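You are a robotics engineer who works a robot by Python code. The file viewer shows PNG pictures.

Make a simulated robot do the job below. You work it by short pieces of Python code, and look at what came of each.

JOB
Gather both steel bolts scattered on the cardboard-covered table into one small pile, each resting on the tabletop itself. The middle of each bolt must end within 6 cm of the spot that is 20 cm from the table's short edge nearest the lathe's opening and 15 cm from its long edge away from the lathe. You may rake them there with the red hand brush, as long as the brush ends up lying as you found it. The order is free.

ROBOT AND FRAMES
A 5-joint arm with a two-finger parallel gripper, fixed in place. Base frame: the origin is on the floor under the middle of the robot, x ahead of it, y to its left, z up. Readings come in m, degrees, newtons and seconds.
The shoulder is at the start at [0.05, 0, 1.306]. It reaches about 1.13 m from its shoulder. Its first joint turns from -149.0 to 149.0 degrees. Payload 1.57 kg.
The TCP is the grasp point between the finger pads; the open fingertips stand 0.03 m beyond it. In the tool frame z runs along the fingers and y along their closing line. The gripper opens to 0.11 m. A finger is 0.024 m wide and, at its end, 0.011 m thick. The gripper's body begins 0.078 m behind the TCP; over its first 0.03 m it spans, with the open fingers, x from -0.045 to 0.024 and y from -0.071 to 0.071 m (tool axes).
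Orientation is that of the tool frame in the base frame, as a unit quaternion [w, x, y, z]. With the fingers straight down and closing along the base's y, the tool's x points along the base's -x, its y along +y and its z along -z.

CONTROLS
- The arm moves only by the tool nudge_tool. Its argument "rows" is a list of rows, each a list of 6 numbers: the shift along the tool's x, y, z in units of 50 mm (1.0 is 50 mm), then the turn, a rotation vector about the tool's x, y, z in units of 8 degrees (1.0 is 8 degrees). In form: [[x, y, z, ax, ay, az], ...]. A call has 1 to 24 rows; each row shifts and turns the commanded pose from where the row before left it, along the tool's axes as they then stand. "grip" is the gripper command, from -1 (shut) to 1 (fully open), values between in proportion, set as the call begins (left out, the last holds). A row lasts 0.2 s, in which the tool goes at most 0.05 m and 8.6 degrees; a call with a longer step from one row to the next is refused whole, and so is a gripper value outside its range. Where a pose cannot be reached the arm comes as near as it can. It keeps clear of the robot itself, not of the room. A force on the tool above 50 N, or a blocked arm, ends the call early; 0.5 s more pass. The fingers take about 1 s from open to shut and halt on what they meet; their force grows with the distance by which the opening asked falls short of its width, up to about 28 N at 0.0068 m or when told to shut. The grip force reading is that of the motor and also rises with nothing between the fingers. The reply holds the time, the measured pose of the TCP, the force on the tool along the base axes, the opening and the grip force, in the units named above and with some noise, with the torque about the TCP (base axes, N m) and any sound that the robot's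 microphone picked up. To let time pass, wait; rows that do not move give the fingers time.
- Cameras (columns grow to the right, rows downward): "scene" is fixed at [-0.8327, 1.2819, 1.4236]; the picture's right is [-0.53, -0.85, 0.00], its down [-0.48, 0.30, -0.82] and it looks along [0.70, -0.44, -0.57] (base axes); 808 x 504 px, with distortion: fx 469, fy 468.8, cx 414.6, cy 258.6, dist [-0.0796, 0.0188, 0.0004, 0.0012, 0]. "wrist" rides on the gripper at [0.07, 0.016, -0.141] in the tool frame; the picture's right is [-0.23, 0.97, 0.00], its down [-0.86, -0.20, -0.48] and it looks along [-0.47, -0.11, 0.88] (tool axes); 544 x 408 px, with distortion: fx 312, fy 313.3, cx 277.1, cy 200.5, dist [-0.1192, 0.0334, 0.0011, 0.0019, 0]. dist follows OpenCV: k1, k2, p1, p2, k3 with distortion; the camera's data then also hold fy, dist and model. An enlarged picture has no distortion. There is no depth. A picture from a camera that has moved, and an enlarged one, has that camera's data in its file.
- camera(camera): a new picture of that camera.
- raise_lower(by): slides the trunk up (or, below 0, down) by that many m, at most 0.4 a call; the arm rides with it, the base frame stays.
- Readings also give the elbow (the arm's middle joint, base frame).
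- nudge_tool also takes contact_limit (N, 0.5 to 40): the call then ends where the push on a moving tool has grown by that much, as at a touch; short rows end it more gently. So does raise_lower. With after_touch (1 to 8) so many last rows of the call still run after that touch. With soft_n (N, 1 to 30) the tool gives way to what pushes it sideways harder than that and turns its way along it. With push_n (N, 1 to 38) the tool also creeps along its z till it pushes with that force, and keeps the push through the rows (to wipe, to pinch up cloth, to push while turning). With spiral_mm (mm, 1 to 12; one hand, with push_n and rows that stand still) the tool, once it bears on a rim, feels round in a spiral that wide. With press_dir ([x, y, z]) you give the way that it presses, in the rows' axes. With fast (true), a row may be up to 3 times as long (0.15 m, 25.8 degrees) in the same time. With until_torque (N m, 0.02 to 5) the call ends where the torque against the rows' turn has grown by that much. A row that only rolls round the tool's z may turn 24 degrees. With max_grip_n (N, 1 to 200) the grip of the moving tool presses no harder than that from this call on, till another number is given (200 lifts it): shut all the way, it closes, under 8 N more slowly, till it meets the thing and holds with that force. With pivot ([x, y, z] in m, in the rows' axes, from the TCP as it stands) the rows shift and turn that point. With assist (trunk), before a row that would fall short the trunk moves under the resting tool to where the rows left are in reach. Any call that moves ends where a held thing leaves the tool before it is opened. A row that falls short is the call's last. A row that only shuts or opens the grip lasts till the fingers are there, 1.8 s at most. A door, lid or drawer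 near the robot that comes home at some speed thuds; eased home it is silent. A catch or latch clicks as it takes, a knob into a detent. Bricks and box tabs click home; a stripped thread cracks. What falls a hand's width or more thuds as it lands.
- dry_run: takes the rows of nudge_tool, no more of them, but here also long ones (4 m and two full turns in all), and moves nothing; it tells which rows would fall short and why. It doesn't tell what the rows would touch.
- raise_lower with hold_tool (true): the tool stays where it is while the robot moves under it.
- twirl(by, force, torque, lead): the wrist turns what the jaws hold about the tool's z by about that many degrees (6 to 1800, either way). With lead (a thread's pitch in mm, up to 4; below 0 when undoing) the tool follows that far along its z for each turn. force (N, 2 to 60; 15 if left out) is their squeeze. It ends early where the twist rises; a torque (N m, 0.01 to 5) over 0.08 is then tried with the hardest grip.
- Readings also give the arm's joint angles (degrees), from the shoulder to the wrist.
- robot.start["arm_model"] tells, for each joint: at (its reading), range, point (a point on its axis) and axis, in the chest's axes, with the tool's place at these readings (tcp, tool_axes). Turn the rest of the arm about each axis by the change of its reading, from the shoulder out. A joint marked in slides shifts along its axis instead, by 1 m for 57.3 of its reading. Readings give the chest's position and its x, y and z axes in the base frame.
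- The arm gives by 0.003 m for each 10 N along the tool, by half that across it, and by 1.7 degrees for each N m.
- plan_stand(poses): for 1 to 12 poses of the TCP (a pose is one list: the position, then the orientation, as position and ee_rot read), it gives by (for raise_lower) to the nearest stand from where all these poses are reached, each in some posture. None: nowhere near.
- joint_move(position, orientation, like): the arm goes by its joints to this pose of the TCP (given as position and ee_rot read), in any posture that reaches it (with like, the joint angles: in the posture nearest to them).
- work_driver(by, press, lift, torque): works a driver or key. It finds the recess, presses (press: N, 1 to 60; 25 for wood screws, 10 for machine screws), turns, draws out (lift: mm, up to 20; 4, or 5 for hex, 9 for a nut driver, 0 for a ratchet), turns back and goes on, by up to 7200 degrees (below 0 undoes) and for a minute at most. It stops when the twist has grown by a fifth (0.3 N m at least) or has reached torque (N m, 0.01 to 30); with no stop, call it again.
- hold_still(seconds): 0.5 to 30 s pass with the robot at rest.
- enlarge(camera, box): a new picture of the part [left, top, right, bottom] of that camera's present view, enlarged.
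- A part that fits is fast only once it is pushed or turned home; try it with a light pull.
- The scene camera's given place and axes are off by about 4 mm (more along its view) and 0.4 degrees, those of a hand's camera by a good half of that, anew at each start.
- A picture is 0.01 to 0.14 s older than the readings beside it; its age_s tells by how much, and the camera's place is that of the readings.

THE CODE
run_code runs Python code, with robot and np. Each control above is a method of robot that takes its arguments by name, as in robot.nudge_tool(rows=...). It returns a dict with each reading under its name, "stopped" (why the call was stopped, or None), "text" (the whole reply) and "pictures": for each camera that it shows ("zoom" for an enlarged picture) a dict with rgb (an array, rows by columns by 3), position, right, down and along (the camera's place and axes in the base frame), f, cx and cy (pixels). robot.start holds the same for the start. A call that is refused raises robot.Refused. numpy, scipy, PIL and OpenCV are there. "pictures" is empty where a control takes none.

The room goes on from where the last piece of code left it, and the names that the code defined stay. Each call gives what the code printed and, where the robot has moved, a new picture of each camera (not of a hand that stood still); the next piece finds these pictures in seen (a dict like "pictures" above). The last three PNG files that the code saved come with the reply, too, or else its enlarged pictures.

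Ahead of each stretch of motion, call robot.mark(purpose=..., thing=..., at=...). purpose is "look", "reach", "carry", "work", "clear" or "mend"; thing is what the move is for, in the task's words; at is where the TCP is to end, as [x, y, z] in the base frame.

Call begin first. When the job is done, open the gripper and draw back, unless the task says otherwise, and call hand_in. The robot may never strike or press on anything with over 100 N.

Request:
begin()

```text
The code runs in /workdir/runs/start0.
time: 0.0
position: [0.5628, 0.3827, 1.0673]
ee_rot: [0.0, 0.0, 1.0, 0.0]
ft_force: [0.2, -0.1, 0.7]
ft_torque: [0.03, -0.02, 0.0]
opening: 0.1101
finger_force: 0.1
joint angles: [-36.7, 0.0, 0.0, 6.9, 0.0, -90.0, 36.7]
elbow: [0.4825, 0.3211, 1.3044]
trunk travel left (down, up): [-0.801, 0.169]
chest position: [-0.0007, 0.0006, 1.3052]
chest axes: [[1.0, 0.0, 0.0001], [0.0, 1.0, 0.0], [-0.0001, 0.0, 1.0]]
at 0 s; pictures: scene, wrist
```

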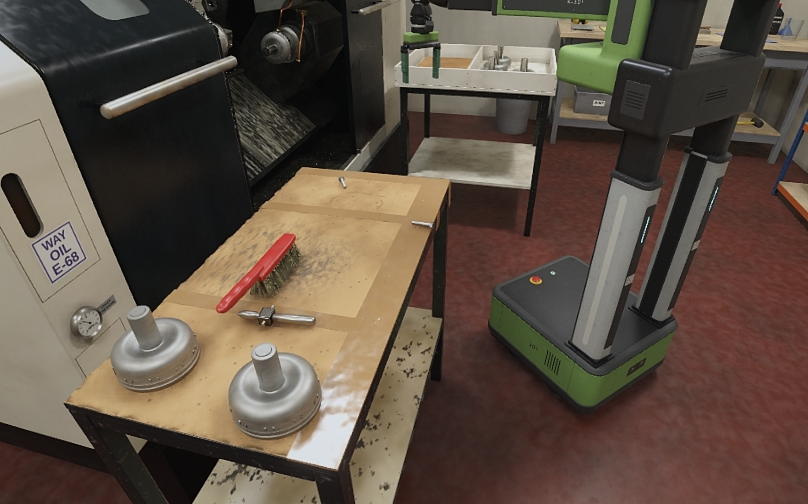

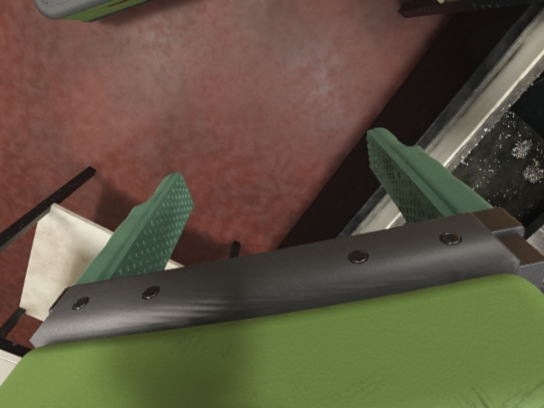

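```python
print(robot.start['text'])
print(robot.start['arm_model'])
for k,v in robot.start['pictures'].items():
    print(k,{a:b for a,b in v.items() if a!='rgb'})
from PIL import Image
z1=robot.enlarge(camera='scene',box=[270,140,470,265])
z2=robot.enlarge(camera='scene',box=[40,150,480,504])
print(z1['text'])
Image.fromarray(z1['pictures']['zoom']['rgb']).save('z1.png')
Image.fromarray(z2['pictures']['zoom']['rgb']).save('z2.png')
print({a:b for a,b in z1['pictures']['zoom'].items() if a!='rgb'})
```

```text
time: 0.0
position: [0.5628, 0.3827, 1.0673]
ee_rot: [0.0, 0.0, 1.0, 0.0]
ft_force: [0.2, -0.1, 0.7]
ft_torque: [0.03, -0.02, 0.0]
opening: 0.1101
finger_force: 0.1
joint angles: [-36.7, 0.0, 0.0, 6.9, 0.0, -90.0, 36.7]
elbow: [0.4825, 0.3211, 1.3044]
trunk travel left (down, up): [-0.801, 0.169]
chest position: [-0.0007, 0.0006, 1.3052]
chest axes: [[1.0, 0.0, 0.0001], [0.0, 1.0, 0.0], [-0.0001, 0.0, 1.0]]
{'at': [-36.67, 0.0, 0.0, 6.85, 0.0, -90.0, 36.67], 'range': [[-147.0, 147.0], [0.0, 0.0], [0.0, 0.0], [0.0, 22.0], [-164.0, 164.0], [-115.0, 115.0], [-172.0, 172.0]], 'point': [[0.0501, -0.0001, -0.1099], [0.0502, -0.0001, 0.0001], [0.371, 0.2388, 0.0001], [0.483, 0.3222, 0.0001], [0.483, 0.3222, 0.0001], [0.5632, 0.3819, 0.0001], [0.5632, 0.3819, -0.0649]], 'axis': [[-0.0001, 0.0, -1.0], [0.0, 0.0, 0.0], [0.0, 0.0, 0.0], [0.8021, 0.5972, -0.0001], [0.8021, 0.5972, -0.0001], [0.5972, -0.8021, 0.0], [-0.0001, 0.0, -1.0]], 'slides': [False, False, False, True, False, False, False], 'tcp': [0.5632, 0.3819, -0.2379], 'tool_axes': [[-1.0, 0.0, 0.0001], [0.0, 1.0, 0.0], [-0.0001, 0.0, -1.0]]}
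scene {'position': array([-0.8327,  1.2819,  1.4236]), 'right': array([-0.5312, -0.8472,  0.    ]), 'down': array([-0.4803,  0.3012, -0.8237]), 'along': array([ 0.6979, -0.4376, -0.567 ]), 'f': 469.0, 'cx': 414.6, 'cy': 258.6, 'fy': 468.8, 'dist': array([-0.0796,  0.0188,  0.0004,  0.0012,  0.    ]), 'model': 'radial', 'age_s': 0.027}
wrist {'position': array([0.4942, 0.3978, 1.2087]), 'right': array([ 0.226 ,  0.9741, -0.    ]), 'down': array([ 0.856 , -0.1987,  0.4774]), 'along': array([ 0.4651, -0.108 , -0.8786]), 'f': 312.0, 'cx': 277.1, 'cy': 200.5, 'fy': 313.3, 'dist': array([-0.1192,  0.0334,  0.0011,  0.0019,  0.    ]), 'model': 'radial', 'age_s': 0.051}
3.99 times; it has an f, cx and cy of its own
{'position': array([-0.8327,  1.2819,  1.4236]), 'right': array([-0.5312, -0.8472,  0.    ]), 'down': array([-0.4803,  0.3012, -0.8237]), 'along': array([ 0.6979, -0.4376, -0.567 ]), 'f': 1872.9, 'cx': 585.5, 'cy': 480.5, 'age_s': 0.027}
at 0 s; pictures: z1.png, z2.png
```

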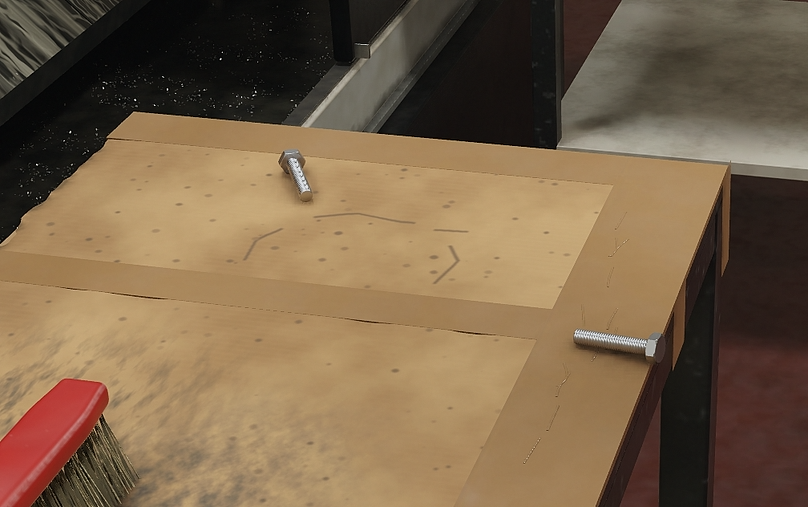

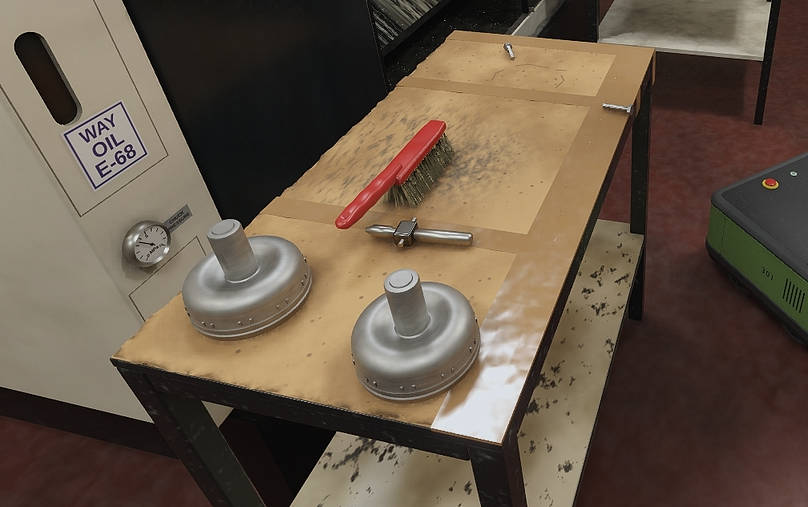

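```python
Z={}
for n,b in dict(leg=[380,300,510,400],bolts=[320,160,460,245],wide=[300,150,620,400]).items():
    Z[n]=robot.enlarge(camera='scene',box=b)['pictures']['zoom']
    Image.fromarray(Z[n]['rgb']).save(n+'.png')
    print(n,Z[n]['rgb'].shape,Z[n]['f'],Z[n]['cx'],Z[n]['cy'])
Z['z1']=z1['pictures']['zoom'];Z['z2']=z2['pictures']['zoom']
```

```text
leg (507, 808, 3) 2345.5 250.5 -207.5
bolts (507, 808, 3) 2688.0 546.6 577.1
wide (507, 808, 3) 931.4 311.2 219.8
at 0 s; pictures: leg.png, bolts.png, wide.png
```

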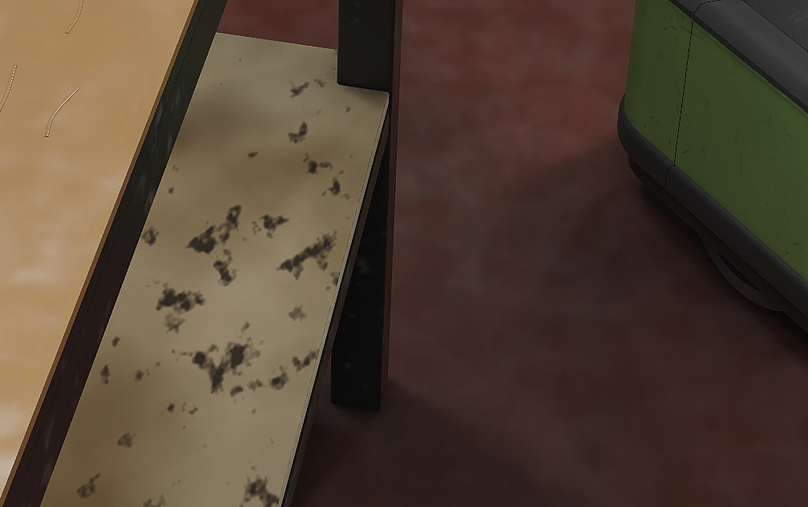

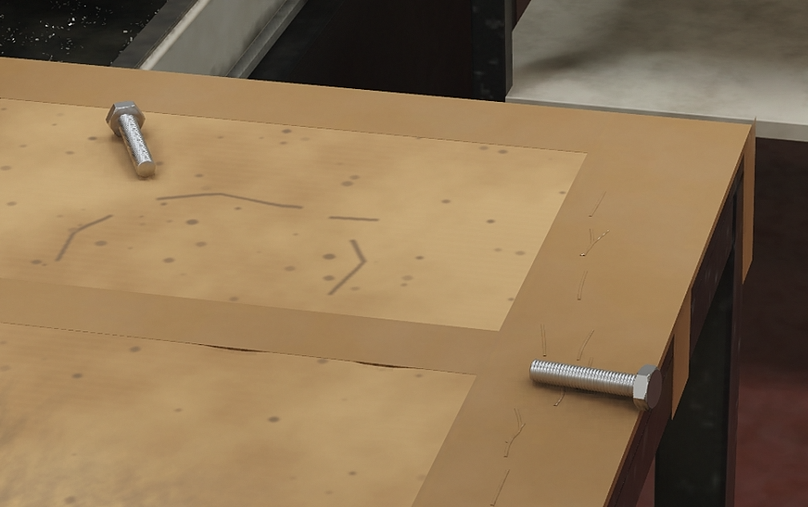

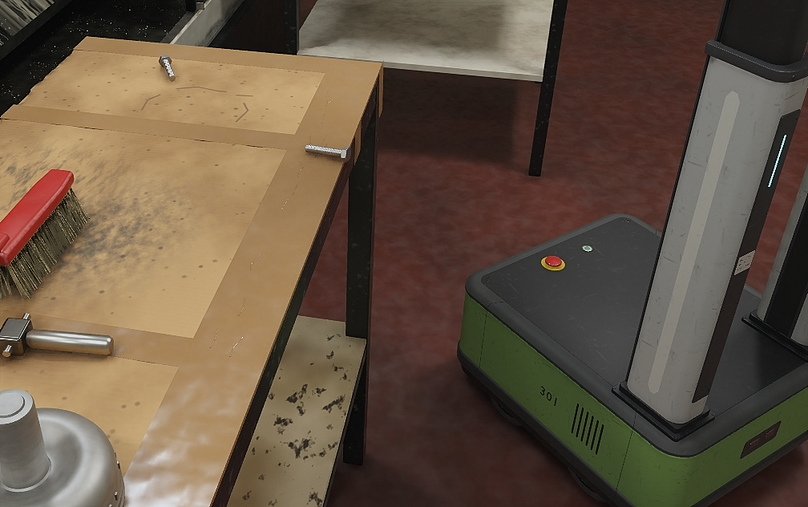

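```python
import cv2
def ray(p,u,v):
    if 'dist' in p:
        K=np.array([[p['f'],0,p['cx']],[0,p.get('fy',p['f']),p['cy']],[0,0,1]])
        x,y=cv2.undistortPoints(np.array([[[u,v]]],float),K,np.array(p['dist']))[0,0]
    else:
        x=(u-p['cx'])/p['f'];y=(v-p['cy'])/p['f']
    d=np.array(p['along'])+x*np.array(p['right'])+y*np.array(p['down'])
    return np.array(p['position']),d/np.linalg.norm(d)
def onz(p,u,v,z):
    o,d=ray(p,u,v);return o+d*(z-o[2])/d[2]
def proj(p,X):
    d=np.array(X)-p['position'];c=np.array([d@p['right'],d@p['down'],d@p['along']])
    if 'dist' in p:
        K=np.array([[p['f'],0,p['cx']],[0,p.get('fy',p['f']),p['cy']],[0,0,1]])
        return cv2.projectPoints(c[None],np.zeros(3),np.zeros(3),K,np.array(p['dist']))[0][0,0]
    return np.array([p['cx']+p['f']*c[0]/c[2],p['cy']+p['f']*c[1]/c[2]])
np.set_printoptions(precision=4,suppress=True)
for uv in [(331,403),(380,410),(387,379)]:
    print(uv,onz(Z['leg'],*uv,0))
for h in [.7,.75,.78,.8,.82,.85,.9]:
    A=onz(Z['z1'],730,165,h);B=onz(Z['z1'],134,112,h);C=onz(Z['z2'],501,444,h);D=onz(Z['z2'],111,358,h)
    print(h,A,B,C,D,np.linalg.norm(A-B),np.linalg.norm(A-C),np.linalg.norm(C-D))
```

```text
(331, 403) [0.1778 0.5745 0.    ]
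(380, 410) [0.1519 0.5462 0.    ]
(387, 379) [0.1745 0.5239 0.    ]
0.7 [0.414  0.3463 0.7   ] [0.8121 0.759  0.7   ] [-0.3995  1.1617  0.7   ] [0.0012 1.5649 0.7   ] 0.5734104493591559 1.1517847000688253 0.5684663203338823
0.75 [0.3279 0.411  0.75  ] [0.6985 0.7951 0.75  ] [-0.4294  1.17    0.75  ] [-0.0564  1.5454  0.75  ] 0.5337883895637472 1.0721975870181881 0.5291858946612812
0.78 [0.2762 0.4497 0.78  ] [0.6303 0.8168 0.78  ] [-0.4474  1.175   0.78  ] [-0.091   1.5336  0.78  ] 0.5100151536865019 1.0244453191878053 0.5056176392577205
0.8 [0.2417 0.4756 0.8   ] [0.5848 0.8313 0.8   ] [-0.4593  1.1783  0.8   ] [-0.114   1.5258  0.8   ] 0.49416632976833813 0.9926104739675505 0.4899054689886801
0.82 [0.2072 0.5015 0.82  ] [0.5393 0.8457 0.82  ] [-0.4713  1.1816  0.82  ] [-0.1371  1.518   0.82  ] 0.4783175058501748 0.9607756287472957 0.4741932987196397
0.85 [0.1556 0.5403 0.85  ] [0.4712 0.8674 0.85  ] [-0.4893  1.1866  0.85  ] [-0.1717  1.5063  0.85  ] 0.45454426997292946 0.9130233609169132 0.450625043316079
0.9 [0.0694 0.6049 0.9   ] [0.3575 0.9035 0.9   ] [-0.5192  1.1949  0.9   ] [-0.2293  1.4867  0.9   ] 0.4149222101775206 0.8334362478662755 0.41134461764347807
at 0 s; pictures: none, as the robot has not moved
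```

```python
h=0.835
A=onz(Z['z1'],730,165,h);B=onz(Z['z1'],134,112,h);C=onz(Z['z2'],501,444,h);D=onz(Z['z2'],111,358,h)
eL=(C-A)/np.linalg.norm(C-A);eS=(B-A)/np.linalg.norm(B-A)
print(A,B,C,D,eL,eS,eL@eS)
S=A+.2*eL+.15*eS;print('spot',S,proj(Z['z1'],S))
b1h=onz(Z['bolts'],125,115,h+.009);b1t=onz(Z['bolts'],146,169,h+.005)
b2h=onz(Z['bolts'],654,388,h+.009);b2t=onz(Z['bolts'],532,370,h+.005)
for a,b in [(b1h,b1t),(b2h,b2t)]:
    d=b-a;print(a,b,(a+b)/2,np.linalg.norm(d),np.degrees(np.arctan2(d[1],d[0])))
for n,b in dict(b1=[312,163,372,201],b2=[392,205,452,243],mid=[200,220,360,340]).items():
    Z[n]=robot.enlarge(camera='scene',box=b)['pictures']['zoom']
    Image.fromarray(Z[n]['rgb']).save(n+'.png')
```

```text
[0.1814 0.5209 0.835 ] [0.5052 0.8565 0.835 ] [-0.4803  1.1841  0.835 ] [-0.1544  1.5121  0.835 ] [-0.7063  0.7079  0.    ] [0.6943 0.7197 0.    ] 0.019122437099141028
spot [0.1443 0.7704 0.835 ] [456.0895 271.2336]
[0.3442 0.7962 0.844 ] [0.2897 0.8104 0.84  ] [0.317  0.8033 0.842 ] 0.05643530312905838 165.37824813421165
[-0.0238  0.721   0.844 ] [0.0224 0.7532 0.84  ] [-0.0007  0.7371  0.842 ] 0.056419019930981425 34.86467831864512
at 0 s; pictures: b1.png, b2.png, mid.png
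```

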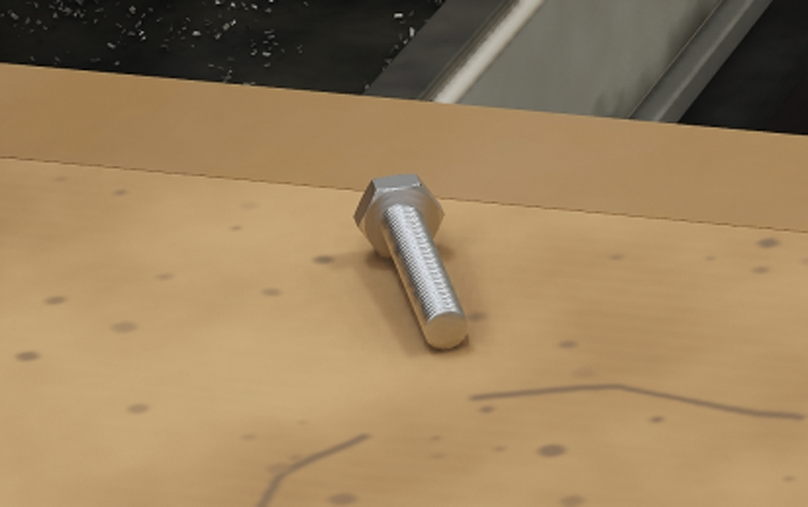

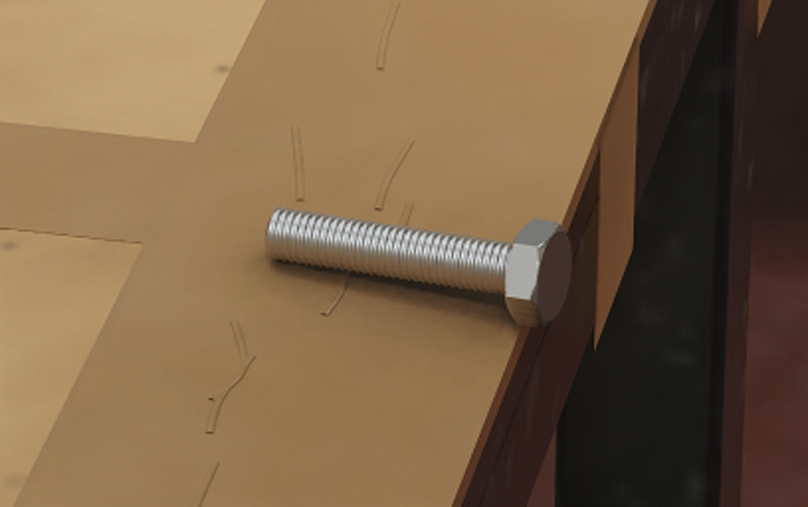

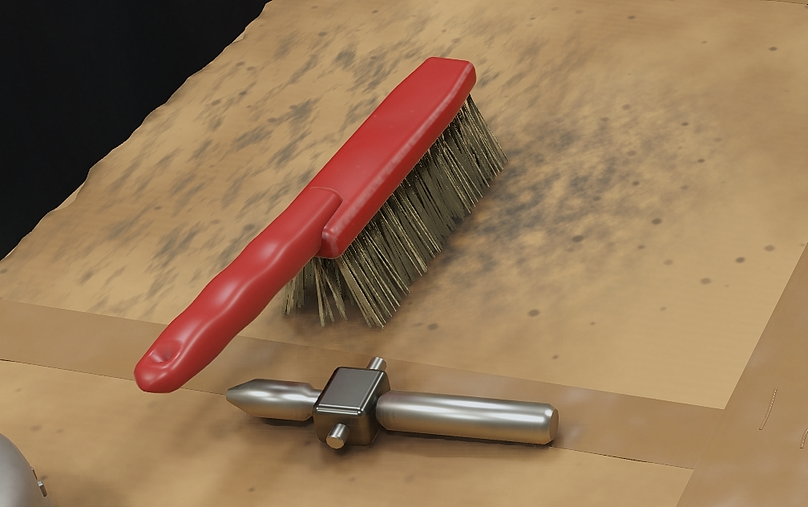

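```python
from scipy.spatial.transform import Rotation as Rot
def q2R(q): return Rot.from_quat([q[1],q[2],q[3],q[0]])
def R2q(R): q=R.as_quat(); return [q[3],q[0],q[1],q[2]]
def Rdown(yaw):
    a=np.radians(yaw);x=np.array([np.cos(a),np.sin(a),0]);z=np.array([0,0,-1.]);return Rot.from_matrix(np.c_[x,np.cross(z,x),z])
def rows_from(p0,R0,poses):
    rows=[];p=np.array(p0,float);R=R0
    for pp,RR in poses:
        d=R.inv().apply(np.array(pp)-p)/.05
        w=np.degrees((R.inv()*RR).as_rotvec())/8
        rows.append([float(x) for x in np.r_[d,w]]);p=np.array(pp,float);R=RR
    return rows
def ease(n):
    t=np.arange(1,n+1)/n;return .5*t+.5*(3*t**2-2*t**3)
def line(p0,y0,p1,y1,n):
    p0=np.array(p0,float);p1=np.array(p1,float)
    return [(p0+(p1-p0)*s,Rdown(y0+(y1-y0)*s)) for s in ease(n)]
P=np.array(robot.start['position']);Y=180.
H1=np.array([0.320,0.8025,0.94])
rows=rows_from(P,Rdown(Y),line(P,Y,H1,165.4,14))
print(np.round(rows,2))
print(robot.dry_run(rows=rows)['text'])
print(robot.plan_stand(poses=[list(H1)+R2q(Rdown(165.4)),[.32,.8025,.866]+R2q(Rdown(165.4)),[0,.737,.866]+R2q(Rdown(215))])['text'])
```

```text
[[0.21 0.36 0.11 0.   0.   0.08]
 [0.28 0.47 0.14 0.   0.   0.1 ]
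 [0.34 0.55 0.17 0.   0.   0.12]
 [0.39 0.62 0.19 0.   0.   0.14]
 [0.44 0.67 0.21 0.   0.   0.15]
 [0.48 0.69 0.22 0.   0.   0.16]
 [0.51 0.7  0.23 0.   0.   0.16]
 [0.52 0.69 0.23 0.   0.   0.16]
 [0.53 0.66 0.22 0.   0.   0.16]
 [0.51 0.61 0.21 0.   0.   0.15]
 [0.48 0.55 0.19 0.   0.   0.14]
 [0.44 0.48 0.17 0.   0.   0.12]
 [0.37 0.4  0.14 0.   0.   0.1 ]
 [0.29 0.3  0.11 0.   0.   0.08]]
would fall short: row 1, 2, 3, 4, 5, 6, 7, 8, 9, 10, 11, 12, 13, 14 (row 1: the arm can't take that pose from this posture; short by 0.016 m and 0.0 degrees; no clear posture reaches the last pose from here; with assist the robot looks for a place from which the rows are in reach)
by: None
at 0 s; pictures: scene, wrist
```

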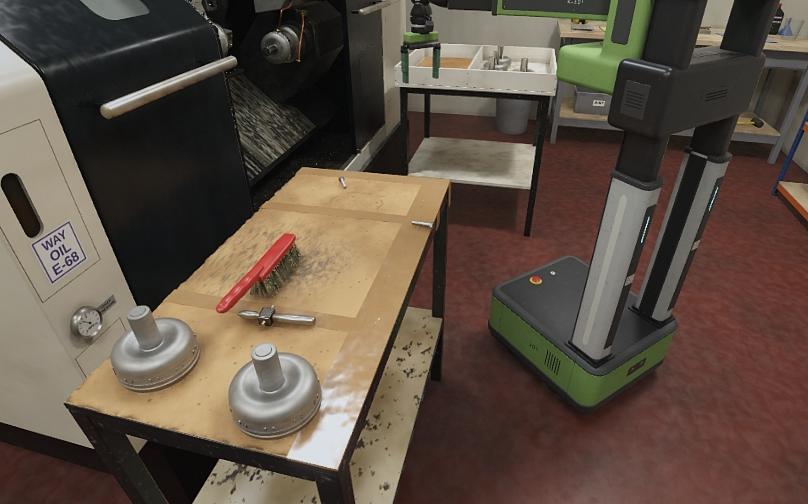

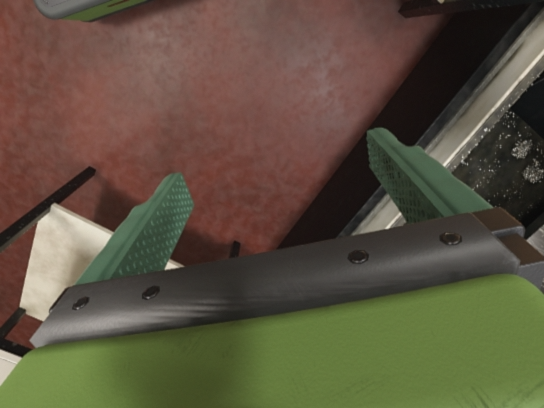

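```python
H1=np.array([0.320,0.8025,P[2]])
rows=rows_from(P,Rdown(Y),line(P,Y,H1,165.4,14))
print(robot.dry_run(rows=rows)['text'])
for dz in [.002,.005,.01,.02,.04]:
    print(dz,robot.dry_run(rows=[[0,0,dz/.05,0,0,0]])['text'])
for ps in [[.32,.8025,.866]+R2q(Rdown(165.4)),[0,.737,.866]+R2q(Rdown(215)),[.144,.77,.866]+R2q(Rdown(190))]:
    print(robot.plan_stand(poses=[[float(x) for x in ps]])['text'])
print([m for m in dir(robot) if not m.startswith('_')])
```

```text
every row is in reach
0.002 every row is in reach
0.005 would fall short: row 1 (row 1: the arm can't take that pose from this posture; short by 0.005 m and 0.0 degrees; no clear posture reaches the last pose from here; with assist the robot looks for a place from which the rows are in reach)
0.01 would fall short: row 1 (row 1: the arm can't take that pose from this posture; short by 0.01 m and 0.0 degrees; no clear posture reaches the last pose from here; with assist the robot looks for a place from which the rows are in reach)
0.02 would fall short: row 1 (row 1: the arm can't take that pose from this posture; short by 0.02 m and 0.0 degrees; no clear posture reaches the last pose from here; with assist the robot looks for a place from which the rows are in reach)
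0.04 would fall short: row 1 (row 1: the arm can't take that pose from this posture; short by 0.039 m and 0.0 degrees; no clear posture reaches the last pose from here; with assist the robot looks for a place from which the rows are in reach)
by: None
by: None
by: None
['Refused', 'start']
at 0 s; pictures: scene, wrist
```

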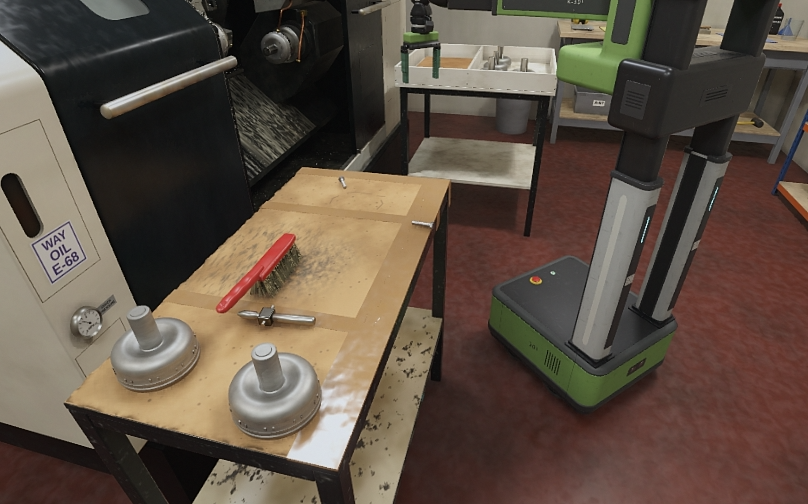

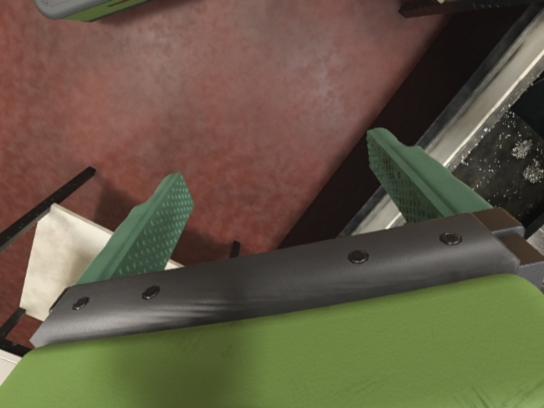

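```python
w=robot.start['pictures']['wrist'];s=robot.start['pictures']['scene']
nS=np.array([eL[1],-eL[0],0])
def tab(X): return np.array([(X-A)@eL,(X-A)@nS,X[2]])
for uv in [(280,245),(452,17)]: print('base',tab(onz(w,*uv,0)))
def onS(p,u,v,sv):
    o,d=ray(p,u,v);return o+d*(sv-(o-A)@nS)/(d@nS)
for sv in [.4,.45,.5,.55,.6]:
    print(sv,'handle',tab(onS(s,104,110,sv)),tab(onS(s,235,62,sv)),'sill w',tab(onS(w,335,220,sv)),'sill s',tab(onS(s,365,168,sv)))
print(tab(H1),tab(P))
Z['up']=robot.enlarge(camera='scene',box=[180,0,500,200])['pictures']['zoom']
```

```text
base [-1.0626  0.6223  0.    ]
base [0.0854 0.6152 0.    ]
0.4 handle [0.7206 0.4    1.2342] [0.3684 0.4    1.2261] sill w [-0.5209  0.4     0.6965] sill s [-0.3867  0.4     0.6693]
0.45 handle [0.6746 0.45   1.2179] [0.2921 0.45   1.2091] sill w [-0.561  0.45   0.6  ] sill s [-0.5282  0.45    0.6043]
0.5 handle [0.6285 0.5    1.2016] [0.2157 0.5    1.1921] sill w [-0.6011  0.5     0.5036] sill s [-0.6696  0.5     0.5393]
0.55 handle [0.5825 0.55   1.1853] [0.1393 0.55   1.175 ] sill w [-0.6412  0.55    0.4071] sill s [-0.811   0.55    0.4743]
0.6 handle [0.5364 0.6    1.169 ] [0.0629 0.6    1.158 ] sill w [-0.6813  0.6     0.3106] sill s [-0.9524  0.6     0.4094]
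[0.1015 0.297  1.0673] [-0.3672  0.1724  1.0673]
at 0 s; pictures: 023_zoom.png
```

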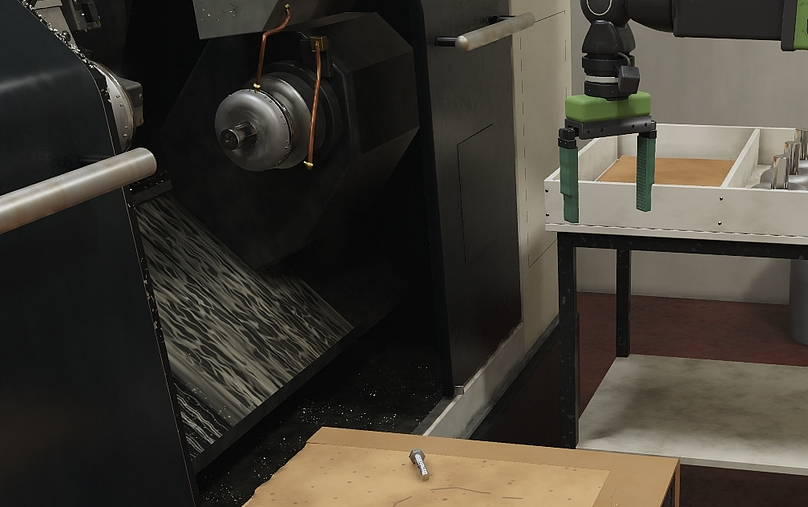

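```python
H1=np.array([0.320,0.8025,P[2]])
robot.mark(purpose='reach',thing='steel bolt near the short edge',at=[0.320,0.8025,0.867])
rows=rows_from(P,Rdown(Y),line(P,Y,H1,165.4,14))
r=robot.nudge_tool(rows=rows,grip=-0.2)
P=H1.copy();Y=165.4
print(r['text'])
W1=robot.camera(camera='wrist')['pictures']['wrist']
c=proj(W1,(b1h+b1t)/2);print(c,proj(W1,b1h),proj(W1,b1t))
Z['w1']=robot.enlarge(camera='wrist',box=[int(c[0]-60),int(c[1]-45),int(c[0]+60),int(c[1]+45)])['pictures']['zoom']
print(proj(Z['w1'],b1h),proj(Z['w1'],b1t))
```

```text
time: 3.4
position: [0.3204, 0.8014, 1.0679]
ee_rot: [-0.001, 0.128, 0.992, -0.001]
ft_force: [-1.1, 0.4, -0.5]
ft_torque: [-0.03, 0.0, 0.02]
opening: 0.0436
finger_force: 0.1
joint angles: [-71.4, 0.0, 0.0, 18.7, 0.1, -90.1, 86.1]
elbow: [0.2888, 0.7073, 1.3057]
joints allow a turn about the tool's z of: [80.0, -250.0]
trunk travel left (down, up): [-0.801, 0.169]
chest position: [-0.0006, 0.0005, 1.3052]
chest axes: [[1.0, 0.0, 0.0001], [0.0, 1.0, 0.0], [-0.0001, 0.0, 1.0]]
[277.0674 100.0901] [282.5265 123.9045] [271.3299  75.1772]
[296.9178 316.5984] [247.2608  96.9424]
at 3 s; pictures: scene, wrist, 026_zoom.png
```

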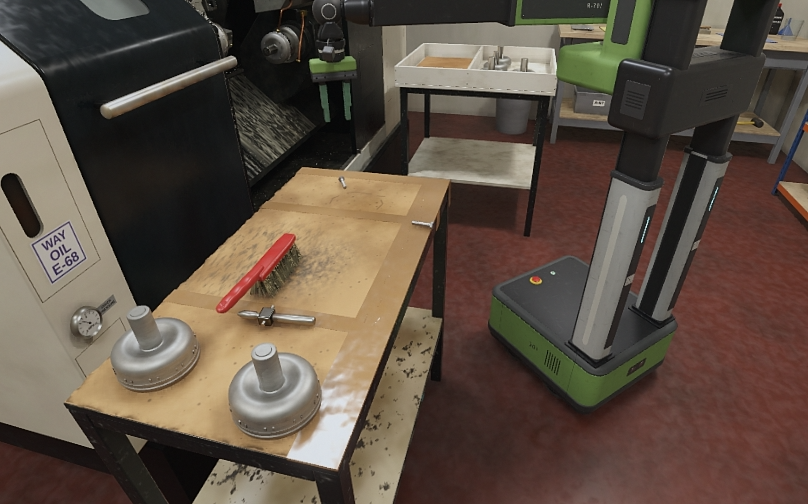

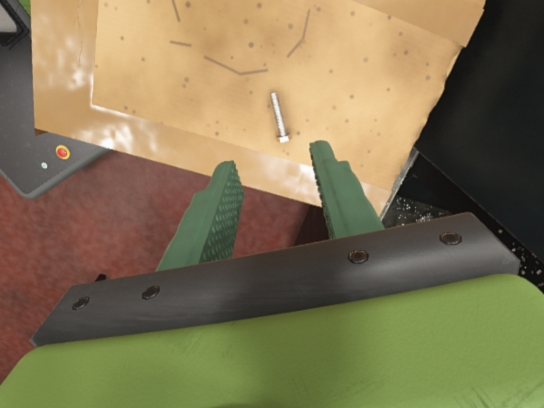

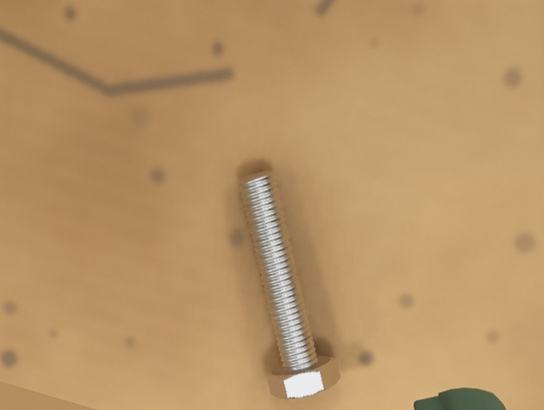

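```python
def tri(*rs):
    M=np.zeros((3,3));b=np.zeros(3)
    for o,d in rs:
        Q=np.eye(3)-np.outer(d,d);M+=Q;b+=Q@o
    X=np.linalg.solve(M,b)
    return X,[float(np.round(np.linalg.norm(np.cross(X-o,d)),4)) for o,d in rs]
print('tip',tri(ray(Z['w1'],255,170),ray(Z['b1'],446,331)))
print('headtop',tri(ray(Z['w1'],304,384),ray(Z['b1'],397,182)))
print('kink',tri(ray(Z['w1'],109,90),ray(Z['b1'],618,386)))
print('end',tri(ray(Z['w1'],231,74),ray(Z['b1'],471,398)))
print('dot',tri(ray(Z['w1'],365,358),ray(Z['b1'],323,259)))
print('tapecorner',tri(ray(W1,91,105),ray(Z['bolts'],587,153)))
print('corner',tri(ray(W1,34.5,128),ray(Z['bolts'],753,124)))
for n,b in dict(wc=[0,20,200,170],wd=[330,100,490,240],wf=[190,110,370,245]).items():
    Z[n]=robot.enlarge(camera='wrist',box=b)['pictures']['zoom']
    Image.fromarray(Z[n]['rgb']).save(n+'.png')
```

```text
tip (array([0.3075, 0.8029, 0.8306]), [0.0, 0.0])
headtop (array([0.3625, 0.7886, 0.8409]), [0.0003, 0.0003])
kink (array([0.2727, 0.7785, 0.8256]), [0.0004, 0.0004])
end (array([0.2841, 0.8083, 0.8257]), [0.0, 0.0])
dot (array([0.3688, 0.8055, 0.8238]), [0.0003, 0.0003])
tapecorner (array([0.2117, 0.5999, 0.8288]), [0.0031, 0.0031])
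corner (array([0.1936, 0.5102, 0.8297]), [0.0026, 0.0026])
at 3 s; pictures: wc.png, wd.png, wf.png
```

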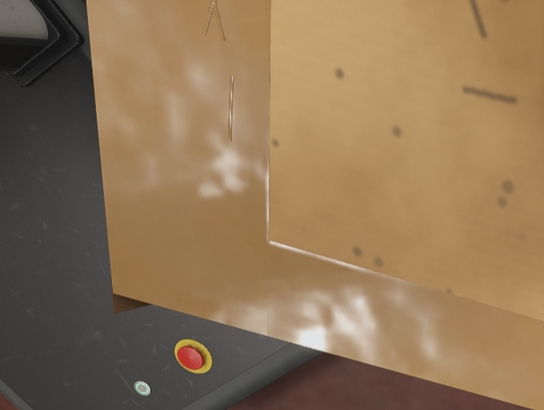

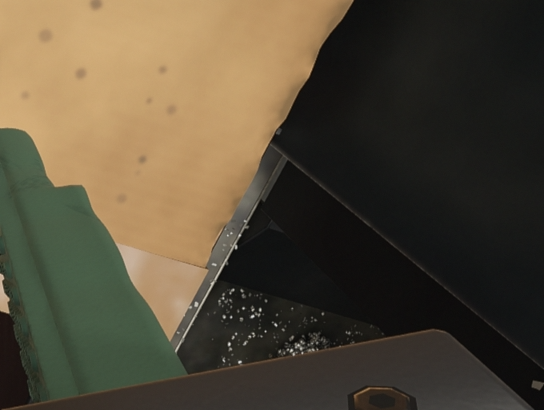

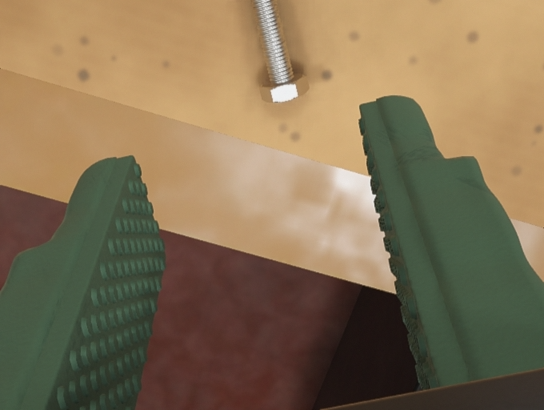

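```python
robot.mark(purpose='reach',thing='steel bolt near the short edge',at=[0.339,0.795,0.857])
r=robot.raise_lower(by=-0.17)
print(r['text'])
W2=robot.camera(camera='wrist')['pictures']['wrist']
c=proj(W2,[.325,.797,.83]);print(c)
Z['w2']=robot.enlarge(camera='wrist',box=[int(c[0]-120),int(c[1]-100),int(c[0]+120),int(c[1]+80)])['pictures']['zoom']
for X in [[0.3075, 0.8029, 0.8306],[0.3625, 0.7886, 0.8409],[0.2727, 0.7785, 0.8256],[0.2841, 0.8083, 0.8257],[0.3688, 0.8055, 0.8238]]: print(proj(Z['w2'],X))
```

```text
time: 5.8
position: [0.3195, 0.8017, 0.898]
ee_rot: [-0.001, 0.128, 0.992, 0.0]
ft_force: [0.6, -1.3, 0.3]
ft_torque: [-0.01, 0.01, -0.02]
opening: 0.0436
finger_force: 0.1
joint angles: [-71.4, 0.0, 0.0, 18.7, 0.1, -90.0, 86.1]
elbow: [0.2872, 0.7047, 1.1343]
trunk travel left (down, up): [-0.631, 0.339]
chest position: [-0.0002, 0.0003, 1.1344]
chest axes: [[1.0, 0.0, 0.0002], [0.0, 1.0, -0.0001], [-0.0002, 0.0001, 1.0]]
[275.7304 158.1358]
[265.0909 178.2866]
[304.9352 348.019 ]
[140.5921 111.2859]
[244.1828  98.1289]
[353.4037 318.146 ]
at 6 s; pictures: scene, wrist, 033_zoom.png
```

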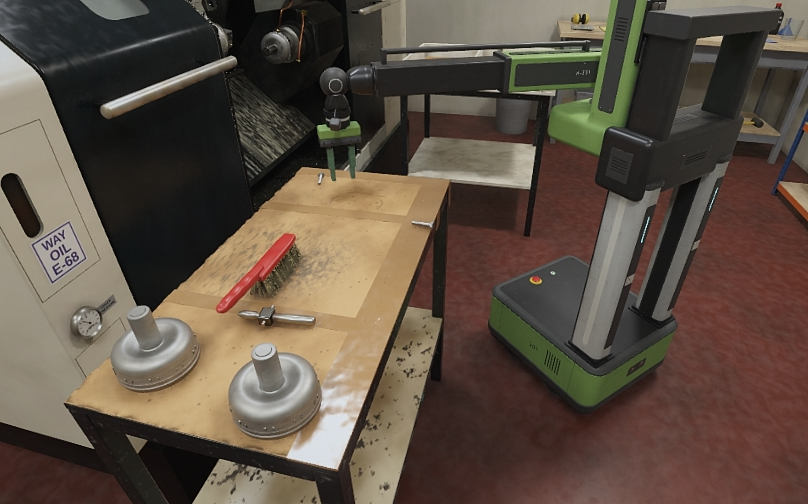

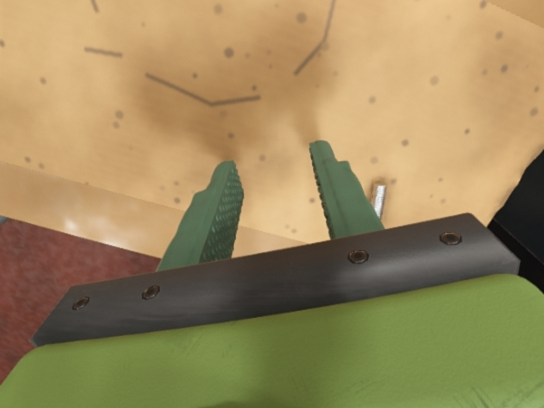

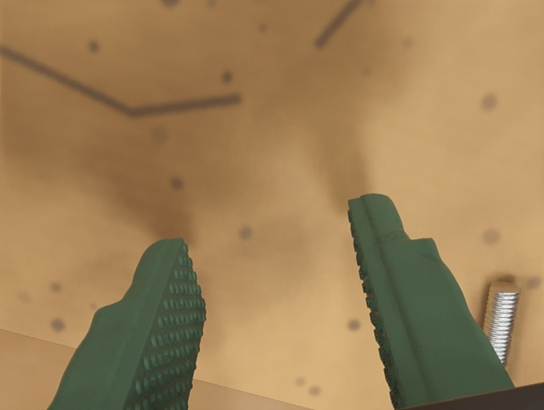

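```python
for n,(cam,b) in dict(b1n=('scene',[292,160,352,198]),w2n=('wrist',[330,160,430,235]),alln=('scene',[270,140,470,265])).items():
    Z[n]=robot.enlarge(camera=cam,box=b)['pictures']['zoom']
    Image.fromarray(Z[n]['rgb']).save(n+'.png')
for a,b in [((109,90),(134,111)),((231,74),(240,99)),((365,358),(353.5,325)),((157,175),(177,183.5)),((217,48),(227,77)),((512,77),(489,102)),((9,358),(58,325))]:
    print(tri(ray(Z['w1'],*a),ray(Z['w2'],*b)))
```

```text
(array([0.2716, 0.7793, 0.8342]), [0.0006, 0.0006])
(array([0.2832, 0.8084, 0.8328]), [0.0006, 0.0006])
(array([0.3657, 0.8063, 0.8344]), [0.0004, 0.0004])
(array([0.2952, 0.7799, 0.8375]), [0.0006, 0.0006])
(array([0.2759, 0.8085, 0.836 ]), [0.0006, 0.0006])
(array([0.3185, 0.8724, 0.8298]), [0.0, 0.0])
(array([0.3177, 0.7192, 0.8385]), [0.0007, 0.0007])
at 6 s; pictures: b1n.png, w2n.png, alln.png
```

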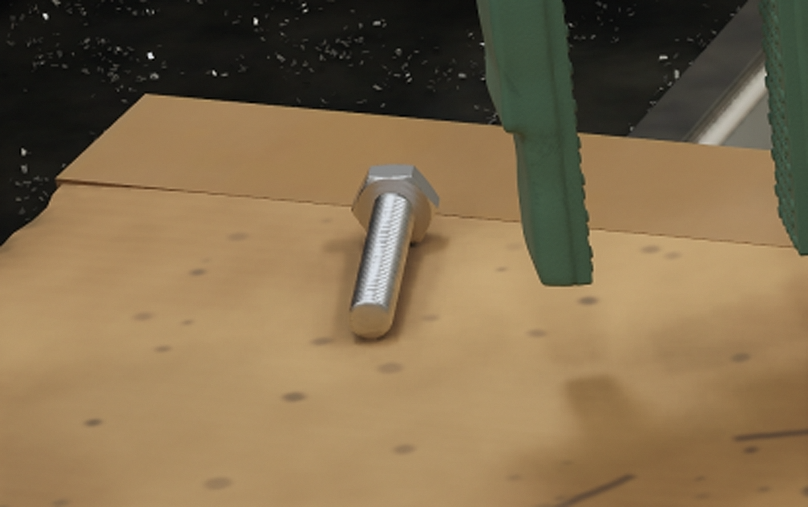

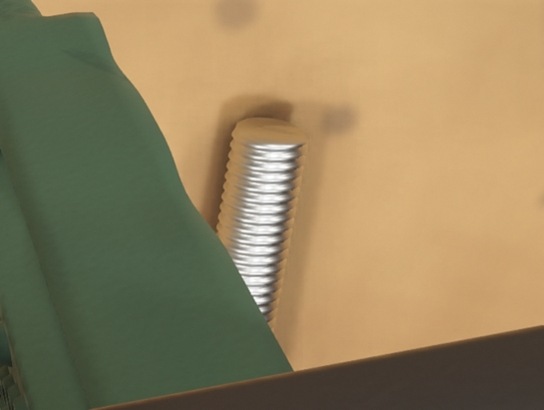

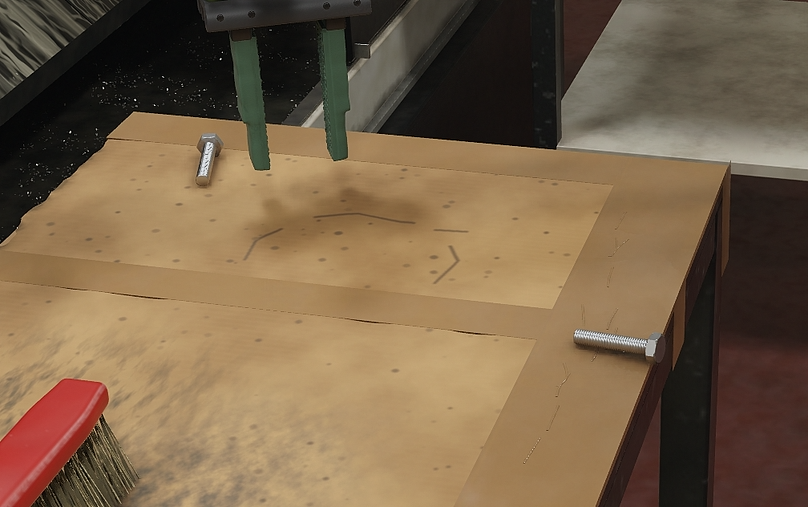

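```python
from scipy.optimize import least_squares
def adj(p,dp,dr):
    # offsets in the camera's own axes
    M=np.c_[p['right'],p['down'],p['along']];q=dict(p)
    q['position']=np.array(p['position'])+M@dp
    M2=M@Rot.from_rotvec(dr).as_matrix();q['right'],q['down'],q['along']=M2.T
    return q
Z['W1']=W1;Z['W2']=W2
grp={'w1':1,'W1':1,'wc':1,'wd':1,'wf':1,'w2':2,'W2':2,'w2n':2}
feat=[ # on table
 dict(w1=(109,90),w2=(134,111),b1=(618,386)),
 dict(w1=(231,74),w2=(240,99),b1=(471,398),b1n=(735,438)),
 dict(w1=(365,358),w2=(353.5,325),b1=(323,259),b1n=(588,300.5)),
 dict(w1=(157,175),w2=(177,183.5),b1=(568,344)),
 dict(w1=(217,48),w2=(227,77),b1=(488,409)),
 dict(w1=(69.5,13),w2=(94,46.5),b1=(552,450.5)),
 dict(w1=(512,77),w2=(489,102),b1=(137,408.5)),
 dict(w1=(525,242),w2=(491.5,236.5),b1=(124,327),b1n=(390,368.5)),
 dict(w1=(9,358),w2=(58,325),b1=(768,243)),
 dict(w1=(492,336.5),w2n=(338,119),b1=(62,300.5),b1n=(322,341)),
 dict(wc=(269,242),bolts=(587,153)),
 dict(wc=(113,293),bolts=(753,124)),
 dict(wc=(339.5,73.5),bolts=(491,221)),
 dict(wc=(396.5,131.5),bolts=(446,201.5)),
 dict(wd=(207,268),b1n=(57,181)),
]
tcp2=np.array([0.3199,0.8016,0.898]);R2=Rdown(165.3)
def cams(x,n):
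    p=Z[n]
    if n in grp:
        g=grp[n];return adj(p,x[7:10]+x[13+6*(g-1):16+6*(g-1)],x[10:13]+x[16+6*(g-1):19+6*(g-1)])
    return adj(p,x[1:4],x[4:7])
def fit():
    G=max(grp.values());n0=13+6*G
    x0=np.zeros(n0);x0[0]=.83
    for f in feat:
        k=list(f)[0];x0=np.r_[x0,onz(Z[k],*f[k],.83)[:2]]
    def res(x):
        out=list(x[1:4]/[.004,.004,.007])+list(x[4:7]/np.radians(.35))+list(x[7:10]/[.002,.002,.004])+list(x[10:13]/np.radians(.22))
        for g in range(G): out+=list(x[13+6*g:16+6*g]/.0005)+list(x[16+6*g:19+6*g]/np.radians(.07))
        cc={n:cams(x,n) for n in set(k for f in feat for k in f)|{'alln','leg'}}
        for i,f in enumerate(feat):
            X=np.r_[x[n0+2*i:n0+2*i+2],x[0]]
            for k,uv in f.items(): out+=list((proj(cc[k],X)-uv)/1.5)
        out+=list((proj(cc['alln'],tcp2+R2.apply([0,0,.03]))-np.array([299.5,164]))/2.5)
        return np.array(out)
    so=least_squares(res,x0,x_scale=.001)
    cov=np.linalg.inv(so.jac.T@so.jac)
    print('h',so.x[0],'+-',cov[0,0]**.5,'cost',so.cost,len(so.fun),'max',np.abs(so.fun).max());print(so.x[1:13])
    return so.x,n0
xs,n0=fit();h=xs[0]
print('tip',tri(ray(cams(xs,'w2n'),268,131),ray(cams(xs,'b1n'),370,320)))
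tip=onz(cams(xs,'w2n'),268,131,h+.005);mid=onz(cams(xs,'w2n'),248,250,h+.006)
ht=onz(cams(xs,'b1n'),392,171,h+.0163)
print(tip,mid,ht,onz(cams(xs,'b1n'),370,320,h+.005))
print('old',tri(ray(cams(xs,'w1'),255,170),ray(cams(xs,'b1'),446,331)),tri(ray(cams(xs,'w1'),304,384),ray(cams(xs,'b1'),397,182)))
```

```text
h 0.8481672273979952 +- 0.002116393194235485 cost 2574.649836160009 114 max 39.31999234594559
[ 0.0109 -0.0135  0.0342  0.0044 -0.0152  0.0085  0.0031 -0.004  -0.0037
  0.0038 -0.0063  0.0167]
tip (array([0.3635, 0.8572, 0.8525]), [0.0005, 0.0005])
[0.3627 0.8567 0.8532] [0.377  0.8484 0.8542] [0.4085 0.8327 0.8645] [0.3626 0.858  0.8532]
old (array([0.2981, 0.81  , 0.8538]), [0.0021, 0.0021]) (array([0.3498, 0.7965, 0.8648]), [0.0019, 0.0019])
at 6 s; pictures: none, as the robot has not moved
```

```python
for f in feat:
    print({k:onz(Z[k],*uv,.826)[:2].round(4).tolist() for k,uv in f.items()})
print(proj(Z['alln'],tcp2+R2.apply([0,0,.03])))
```

```text
{'w1': [0.2725, 0.7782], 'w2': [0.2716, 0.7769], 'b1': [0.272, 0.7792]}
{'w1': [0.2841, 0.8083], 'w2': [0.2837, 0.8071], 'b1': [0.2836, 0.8086], 'b1n': [0.2838, 0.8085]}
{'w1': [0.3683, 0.806], 'w2': [0.3701, 0.8047], 'b1': [0.3643, 0.807], 'b1n': [0.364, 0.807]}
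{'w1': [0.2968, 0.7786], 'w2': [0.2969, 0.7765], 'b1': [0.2962, 0.7793]}
{'w1': [0.277, 0.8081], 'w2': [0.2764, 0.8068], 'b1': [0.2769, 0.8077]}
{'w1': [0.2521, 0.7788], 'w2': [0.2509, 0.7768], 'b1': [0.252, 0.8046]}
{'w1': [0.3191, 0.8728], 'w2': [0.3196, 0.8731], 'b1': [0.3171, 0.8715]}
{'w1': [0.3597, 0.8594], 'w2': [0.3612, 0.8593], 'b1': [0.3557, 0.8583], 'b1n': [0.3553, 0.8584]}
{'w1': [0.3204, 0.7156], 'w2': [0.3209, 0.7116], 'b1': [0.3186, 0.7184]}
{'w1': [0.3796, 0.8408], 'w2n': [0.3838, 0.8665], 'b1': [0.3754, 0.8648], 'b1n': [0.3763, 0.8658]}
{'wc': [0.2117, 0.5957], 'bolts': [0.2143, 0.6011]}
{'wc': [0.1925, 0.5039], 'bolts': [0.1975, 0.5095]}
{'wc': [0.171, 0.6795], 'bolts': [0.1756, 0.6816]}
{'wc': [0.2023, 0.6868], 'bolts': [0.2053, 0.6895]}
{'wd': [0.5016, 0.886], 'b1n': [0.4897, 0.8857]}
[296.2396 141.5698]
at 6 s; pictures: none, as the robot has not moved
```

```python
feat[5].pop('b1');feat[9].pop('w1')
Z['ft']=robot.enlarge(camera='scene',box=[312,150,372,188])['pictures']['zoom']
Image.fromarray(Z['ft']['rgb']).save('ft.png')
Z['wft']=robot.enlarge(camera='wrist',box=[205,110,345,215])['pictures']['zoom'];grp['wft']=2
Image.fromarray(Z['wft']['rgb']).save('wft.png')
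for xx in [0,.006,.012]:
  for yy in [-.0218,.0218]:
    X=tcp2+R2.apply([xx,yy,.03]);print(xx,yy,proj(Z['ft'],X),proj(Z['wft'],X))
```

```text
0 -0.0218 [512.2652 310.7182] [149.0632 267.5242]
0 0.0218 [312.9131 335.8131] [424.4381 207.8155]
0.006 -0.0218 [517.5198 321.6927] [138.1426 232.8713]
0.006 0.0218 [317.4979 346.9666] [417.5144 171.3006]
0.012 -0.0218 [522.8119 332.7453] [126.8856 197.1506]
0.012 0.0218 [322.1156 358.2   ] [410.3714 133.6299]
at 6 s; pictures: ft.png, wft.png
```

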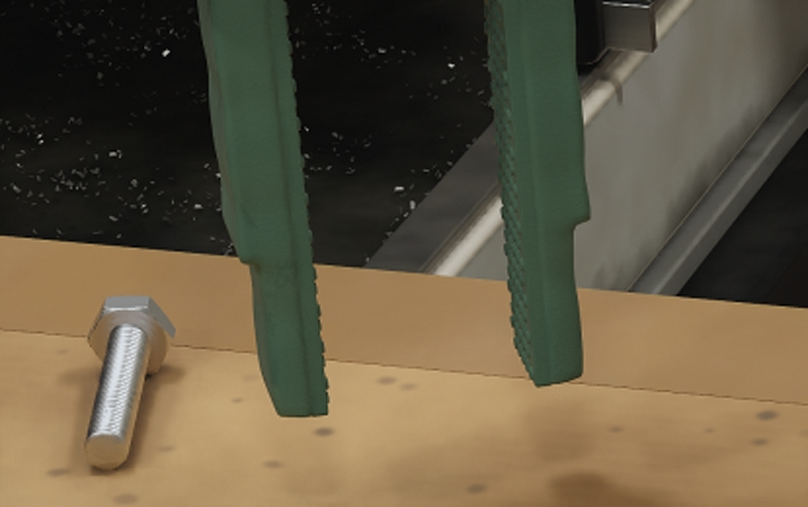

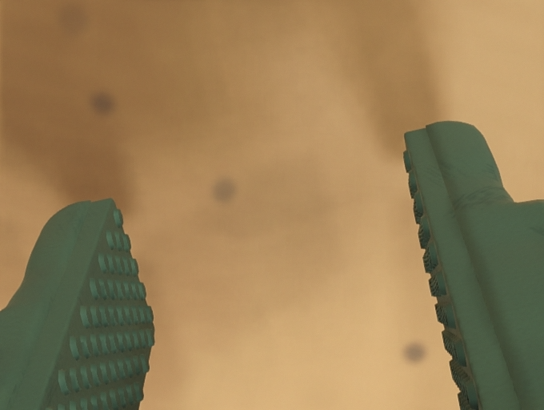

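```python
def fit():
    G=max(grp.values());n0=13+6*G+3
    x0=np.zeros(n0);x0[0]=.83
    for f in feat:
        k=list(f)[0];x0=np.r_[x0,onz(Z[k],*f[k],.83)[:2]]
    def res(x):
        out=list(x[1:4]/[.004,.004,.007])+list(x[4:7]/np.radians(.35))+list(x[7:10]/[.002,.002,.004])+list(x[10:13]/np.radians(.22))
        for g in range(G): out+=list(x[13+6*g:16+6*g]/.0005)+list(x[16+6*g:19+6*g]/np.radians(.07))
        ff=x[n0-3:n0];out+=list(ff/[.002,.001,.001])
        cc={n:cams(x,n) for n in set(k for f in feat for k in f)|{'ft','wft'}}
        for i,f in enumerate(feat):
            X=np.r_[x[n0+2*i:n0+2*i+2],x[0]]
            for k,uv in f.items(): out+=list((proj(cc[k],X)-uv)/1.5)
        for sg,a,b in [(-1,(113,198),(537,387)),(1,(405,133),(324,416))]:
            X=tcp2+R2.apply([.012+ff[0],sg*(.0228+ff[1]),.03+ff[2]])
            out+=list((proj(cc['wft'],X)-a)/2)+list((proj(cc['ft'],X)-b)/2)
        return np.array(out)
    so=least_squares(res,x0,x_scale=.001)
    cov=np.linalg.inv(so.jac.T@so.jac)
    print('h',so.x[0],'+-',cov[0,0]**.5,'cost',so.cost,len(so.fun),'max',np.abs(so.fun).max(),np.abs(so.fun).argmax());print(so.x[1:13],so.x[n0-3:n0])
    return so.x,n0
xs,n0=fit();h=xs[0]
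print('tip',tri(ray(cams(xs,'w2n'),268,131),ray(cams(xs,'b1n'),370,320)))
tip=onz(cams(xs,'w2n'),268,131,h+.005);mid=onz(cams(xs,'w2n'),252,250,h+.006)
ht=onz(cams(xs,'b1n'),392,171,h+.0163)
print(tip,mid,ht,onz(cams(xs,'b1n'),370,320,h+.005),np.linalg.norm((tip-ht)[:2]),np.degrees(np.arctan2(*(tip-ht)[[1,0]])))
print('old',tri(ray(cams(xs,'w1'),255,170),ray(cams(xs,'b1'),446,331)),tri(ray(cams(xs,'w1'),304,384),ray(cams(xs,'b1'),397,182)))
A=onz(cams(xs,'bolts'),753,124,h);B=onz(cams(xs,'b1n'),146,94,h);C=onz(cams(xs,'z2'),501,444,h);D=onz(cams(xs,'z2'),111,358,h)
eL=(C-A)/np.linalg.norm(C-A);eS=(B-A)/np.linalg.norm(B-A)
print(A,B,C,D,eL,eS,eL@eS)
S=A+.2*eL+.15*eS;print('spot',S)
b2t=onz(cams(xs,'b2'),272,234,h+.005);b2h=onz(cams(xs,'b2'),553,274,h+.0085);print(b2t,b2h,np.linalg.norm(b2t-b2h),np.degrees(np.arctan2(*(b2t-b2h)[[1,0]])))
```

```text
h 0.8401285047244386 +- 0.0010556058262184704 cost 11.107093140175083 119 max 2.3744709593051994 87
[ 0.0002 -0.0012 -0.0014  0.0067 -0.0022  0.0054  0.0015  0.0001 -0.0019
  0.0021 -0.002  -0.0018] [0.0003 0.0001 0.0002]
tip (array([0.3704, 0.8569, 0.8448]), [0.0, 0.0])
[0.3702 0.8568 0.8451] [0.3857 0.8489 0.8461] [0.4178 0.8304 0.8564] [0.3697 0.8572 0.8451] 0.054475120518781825 150.98196630854846
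old (array([0.3043, 0.8052, 0.8454]), [0.0, 0.0]) (array([0.3569, 0.7916, 0.857 ]), [0.0003, 0.0003])
[0.1936 0.5145 0.8401] [0.5283 0.8495 0.8401] [-0.4761  1.1845  0.8401] [-0.1461  1.5132  0.8401] [-0.7069  0.7073  0.    ] [0.7068 0.7074 0.    ] 0.0005926652060113793
spot [0.1582 0.7621 0.8401]
[0.0313 0.7497 0.8451] [-0.0144  0.7172  0.8486] 0.05620379687552621 35.38751134989684
at 6 s; pictures: none, as the robot has not moved
```

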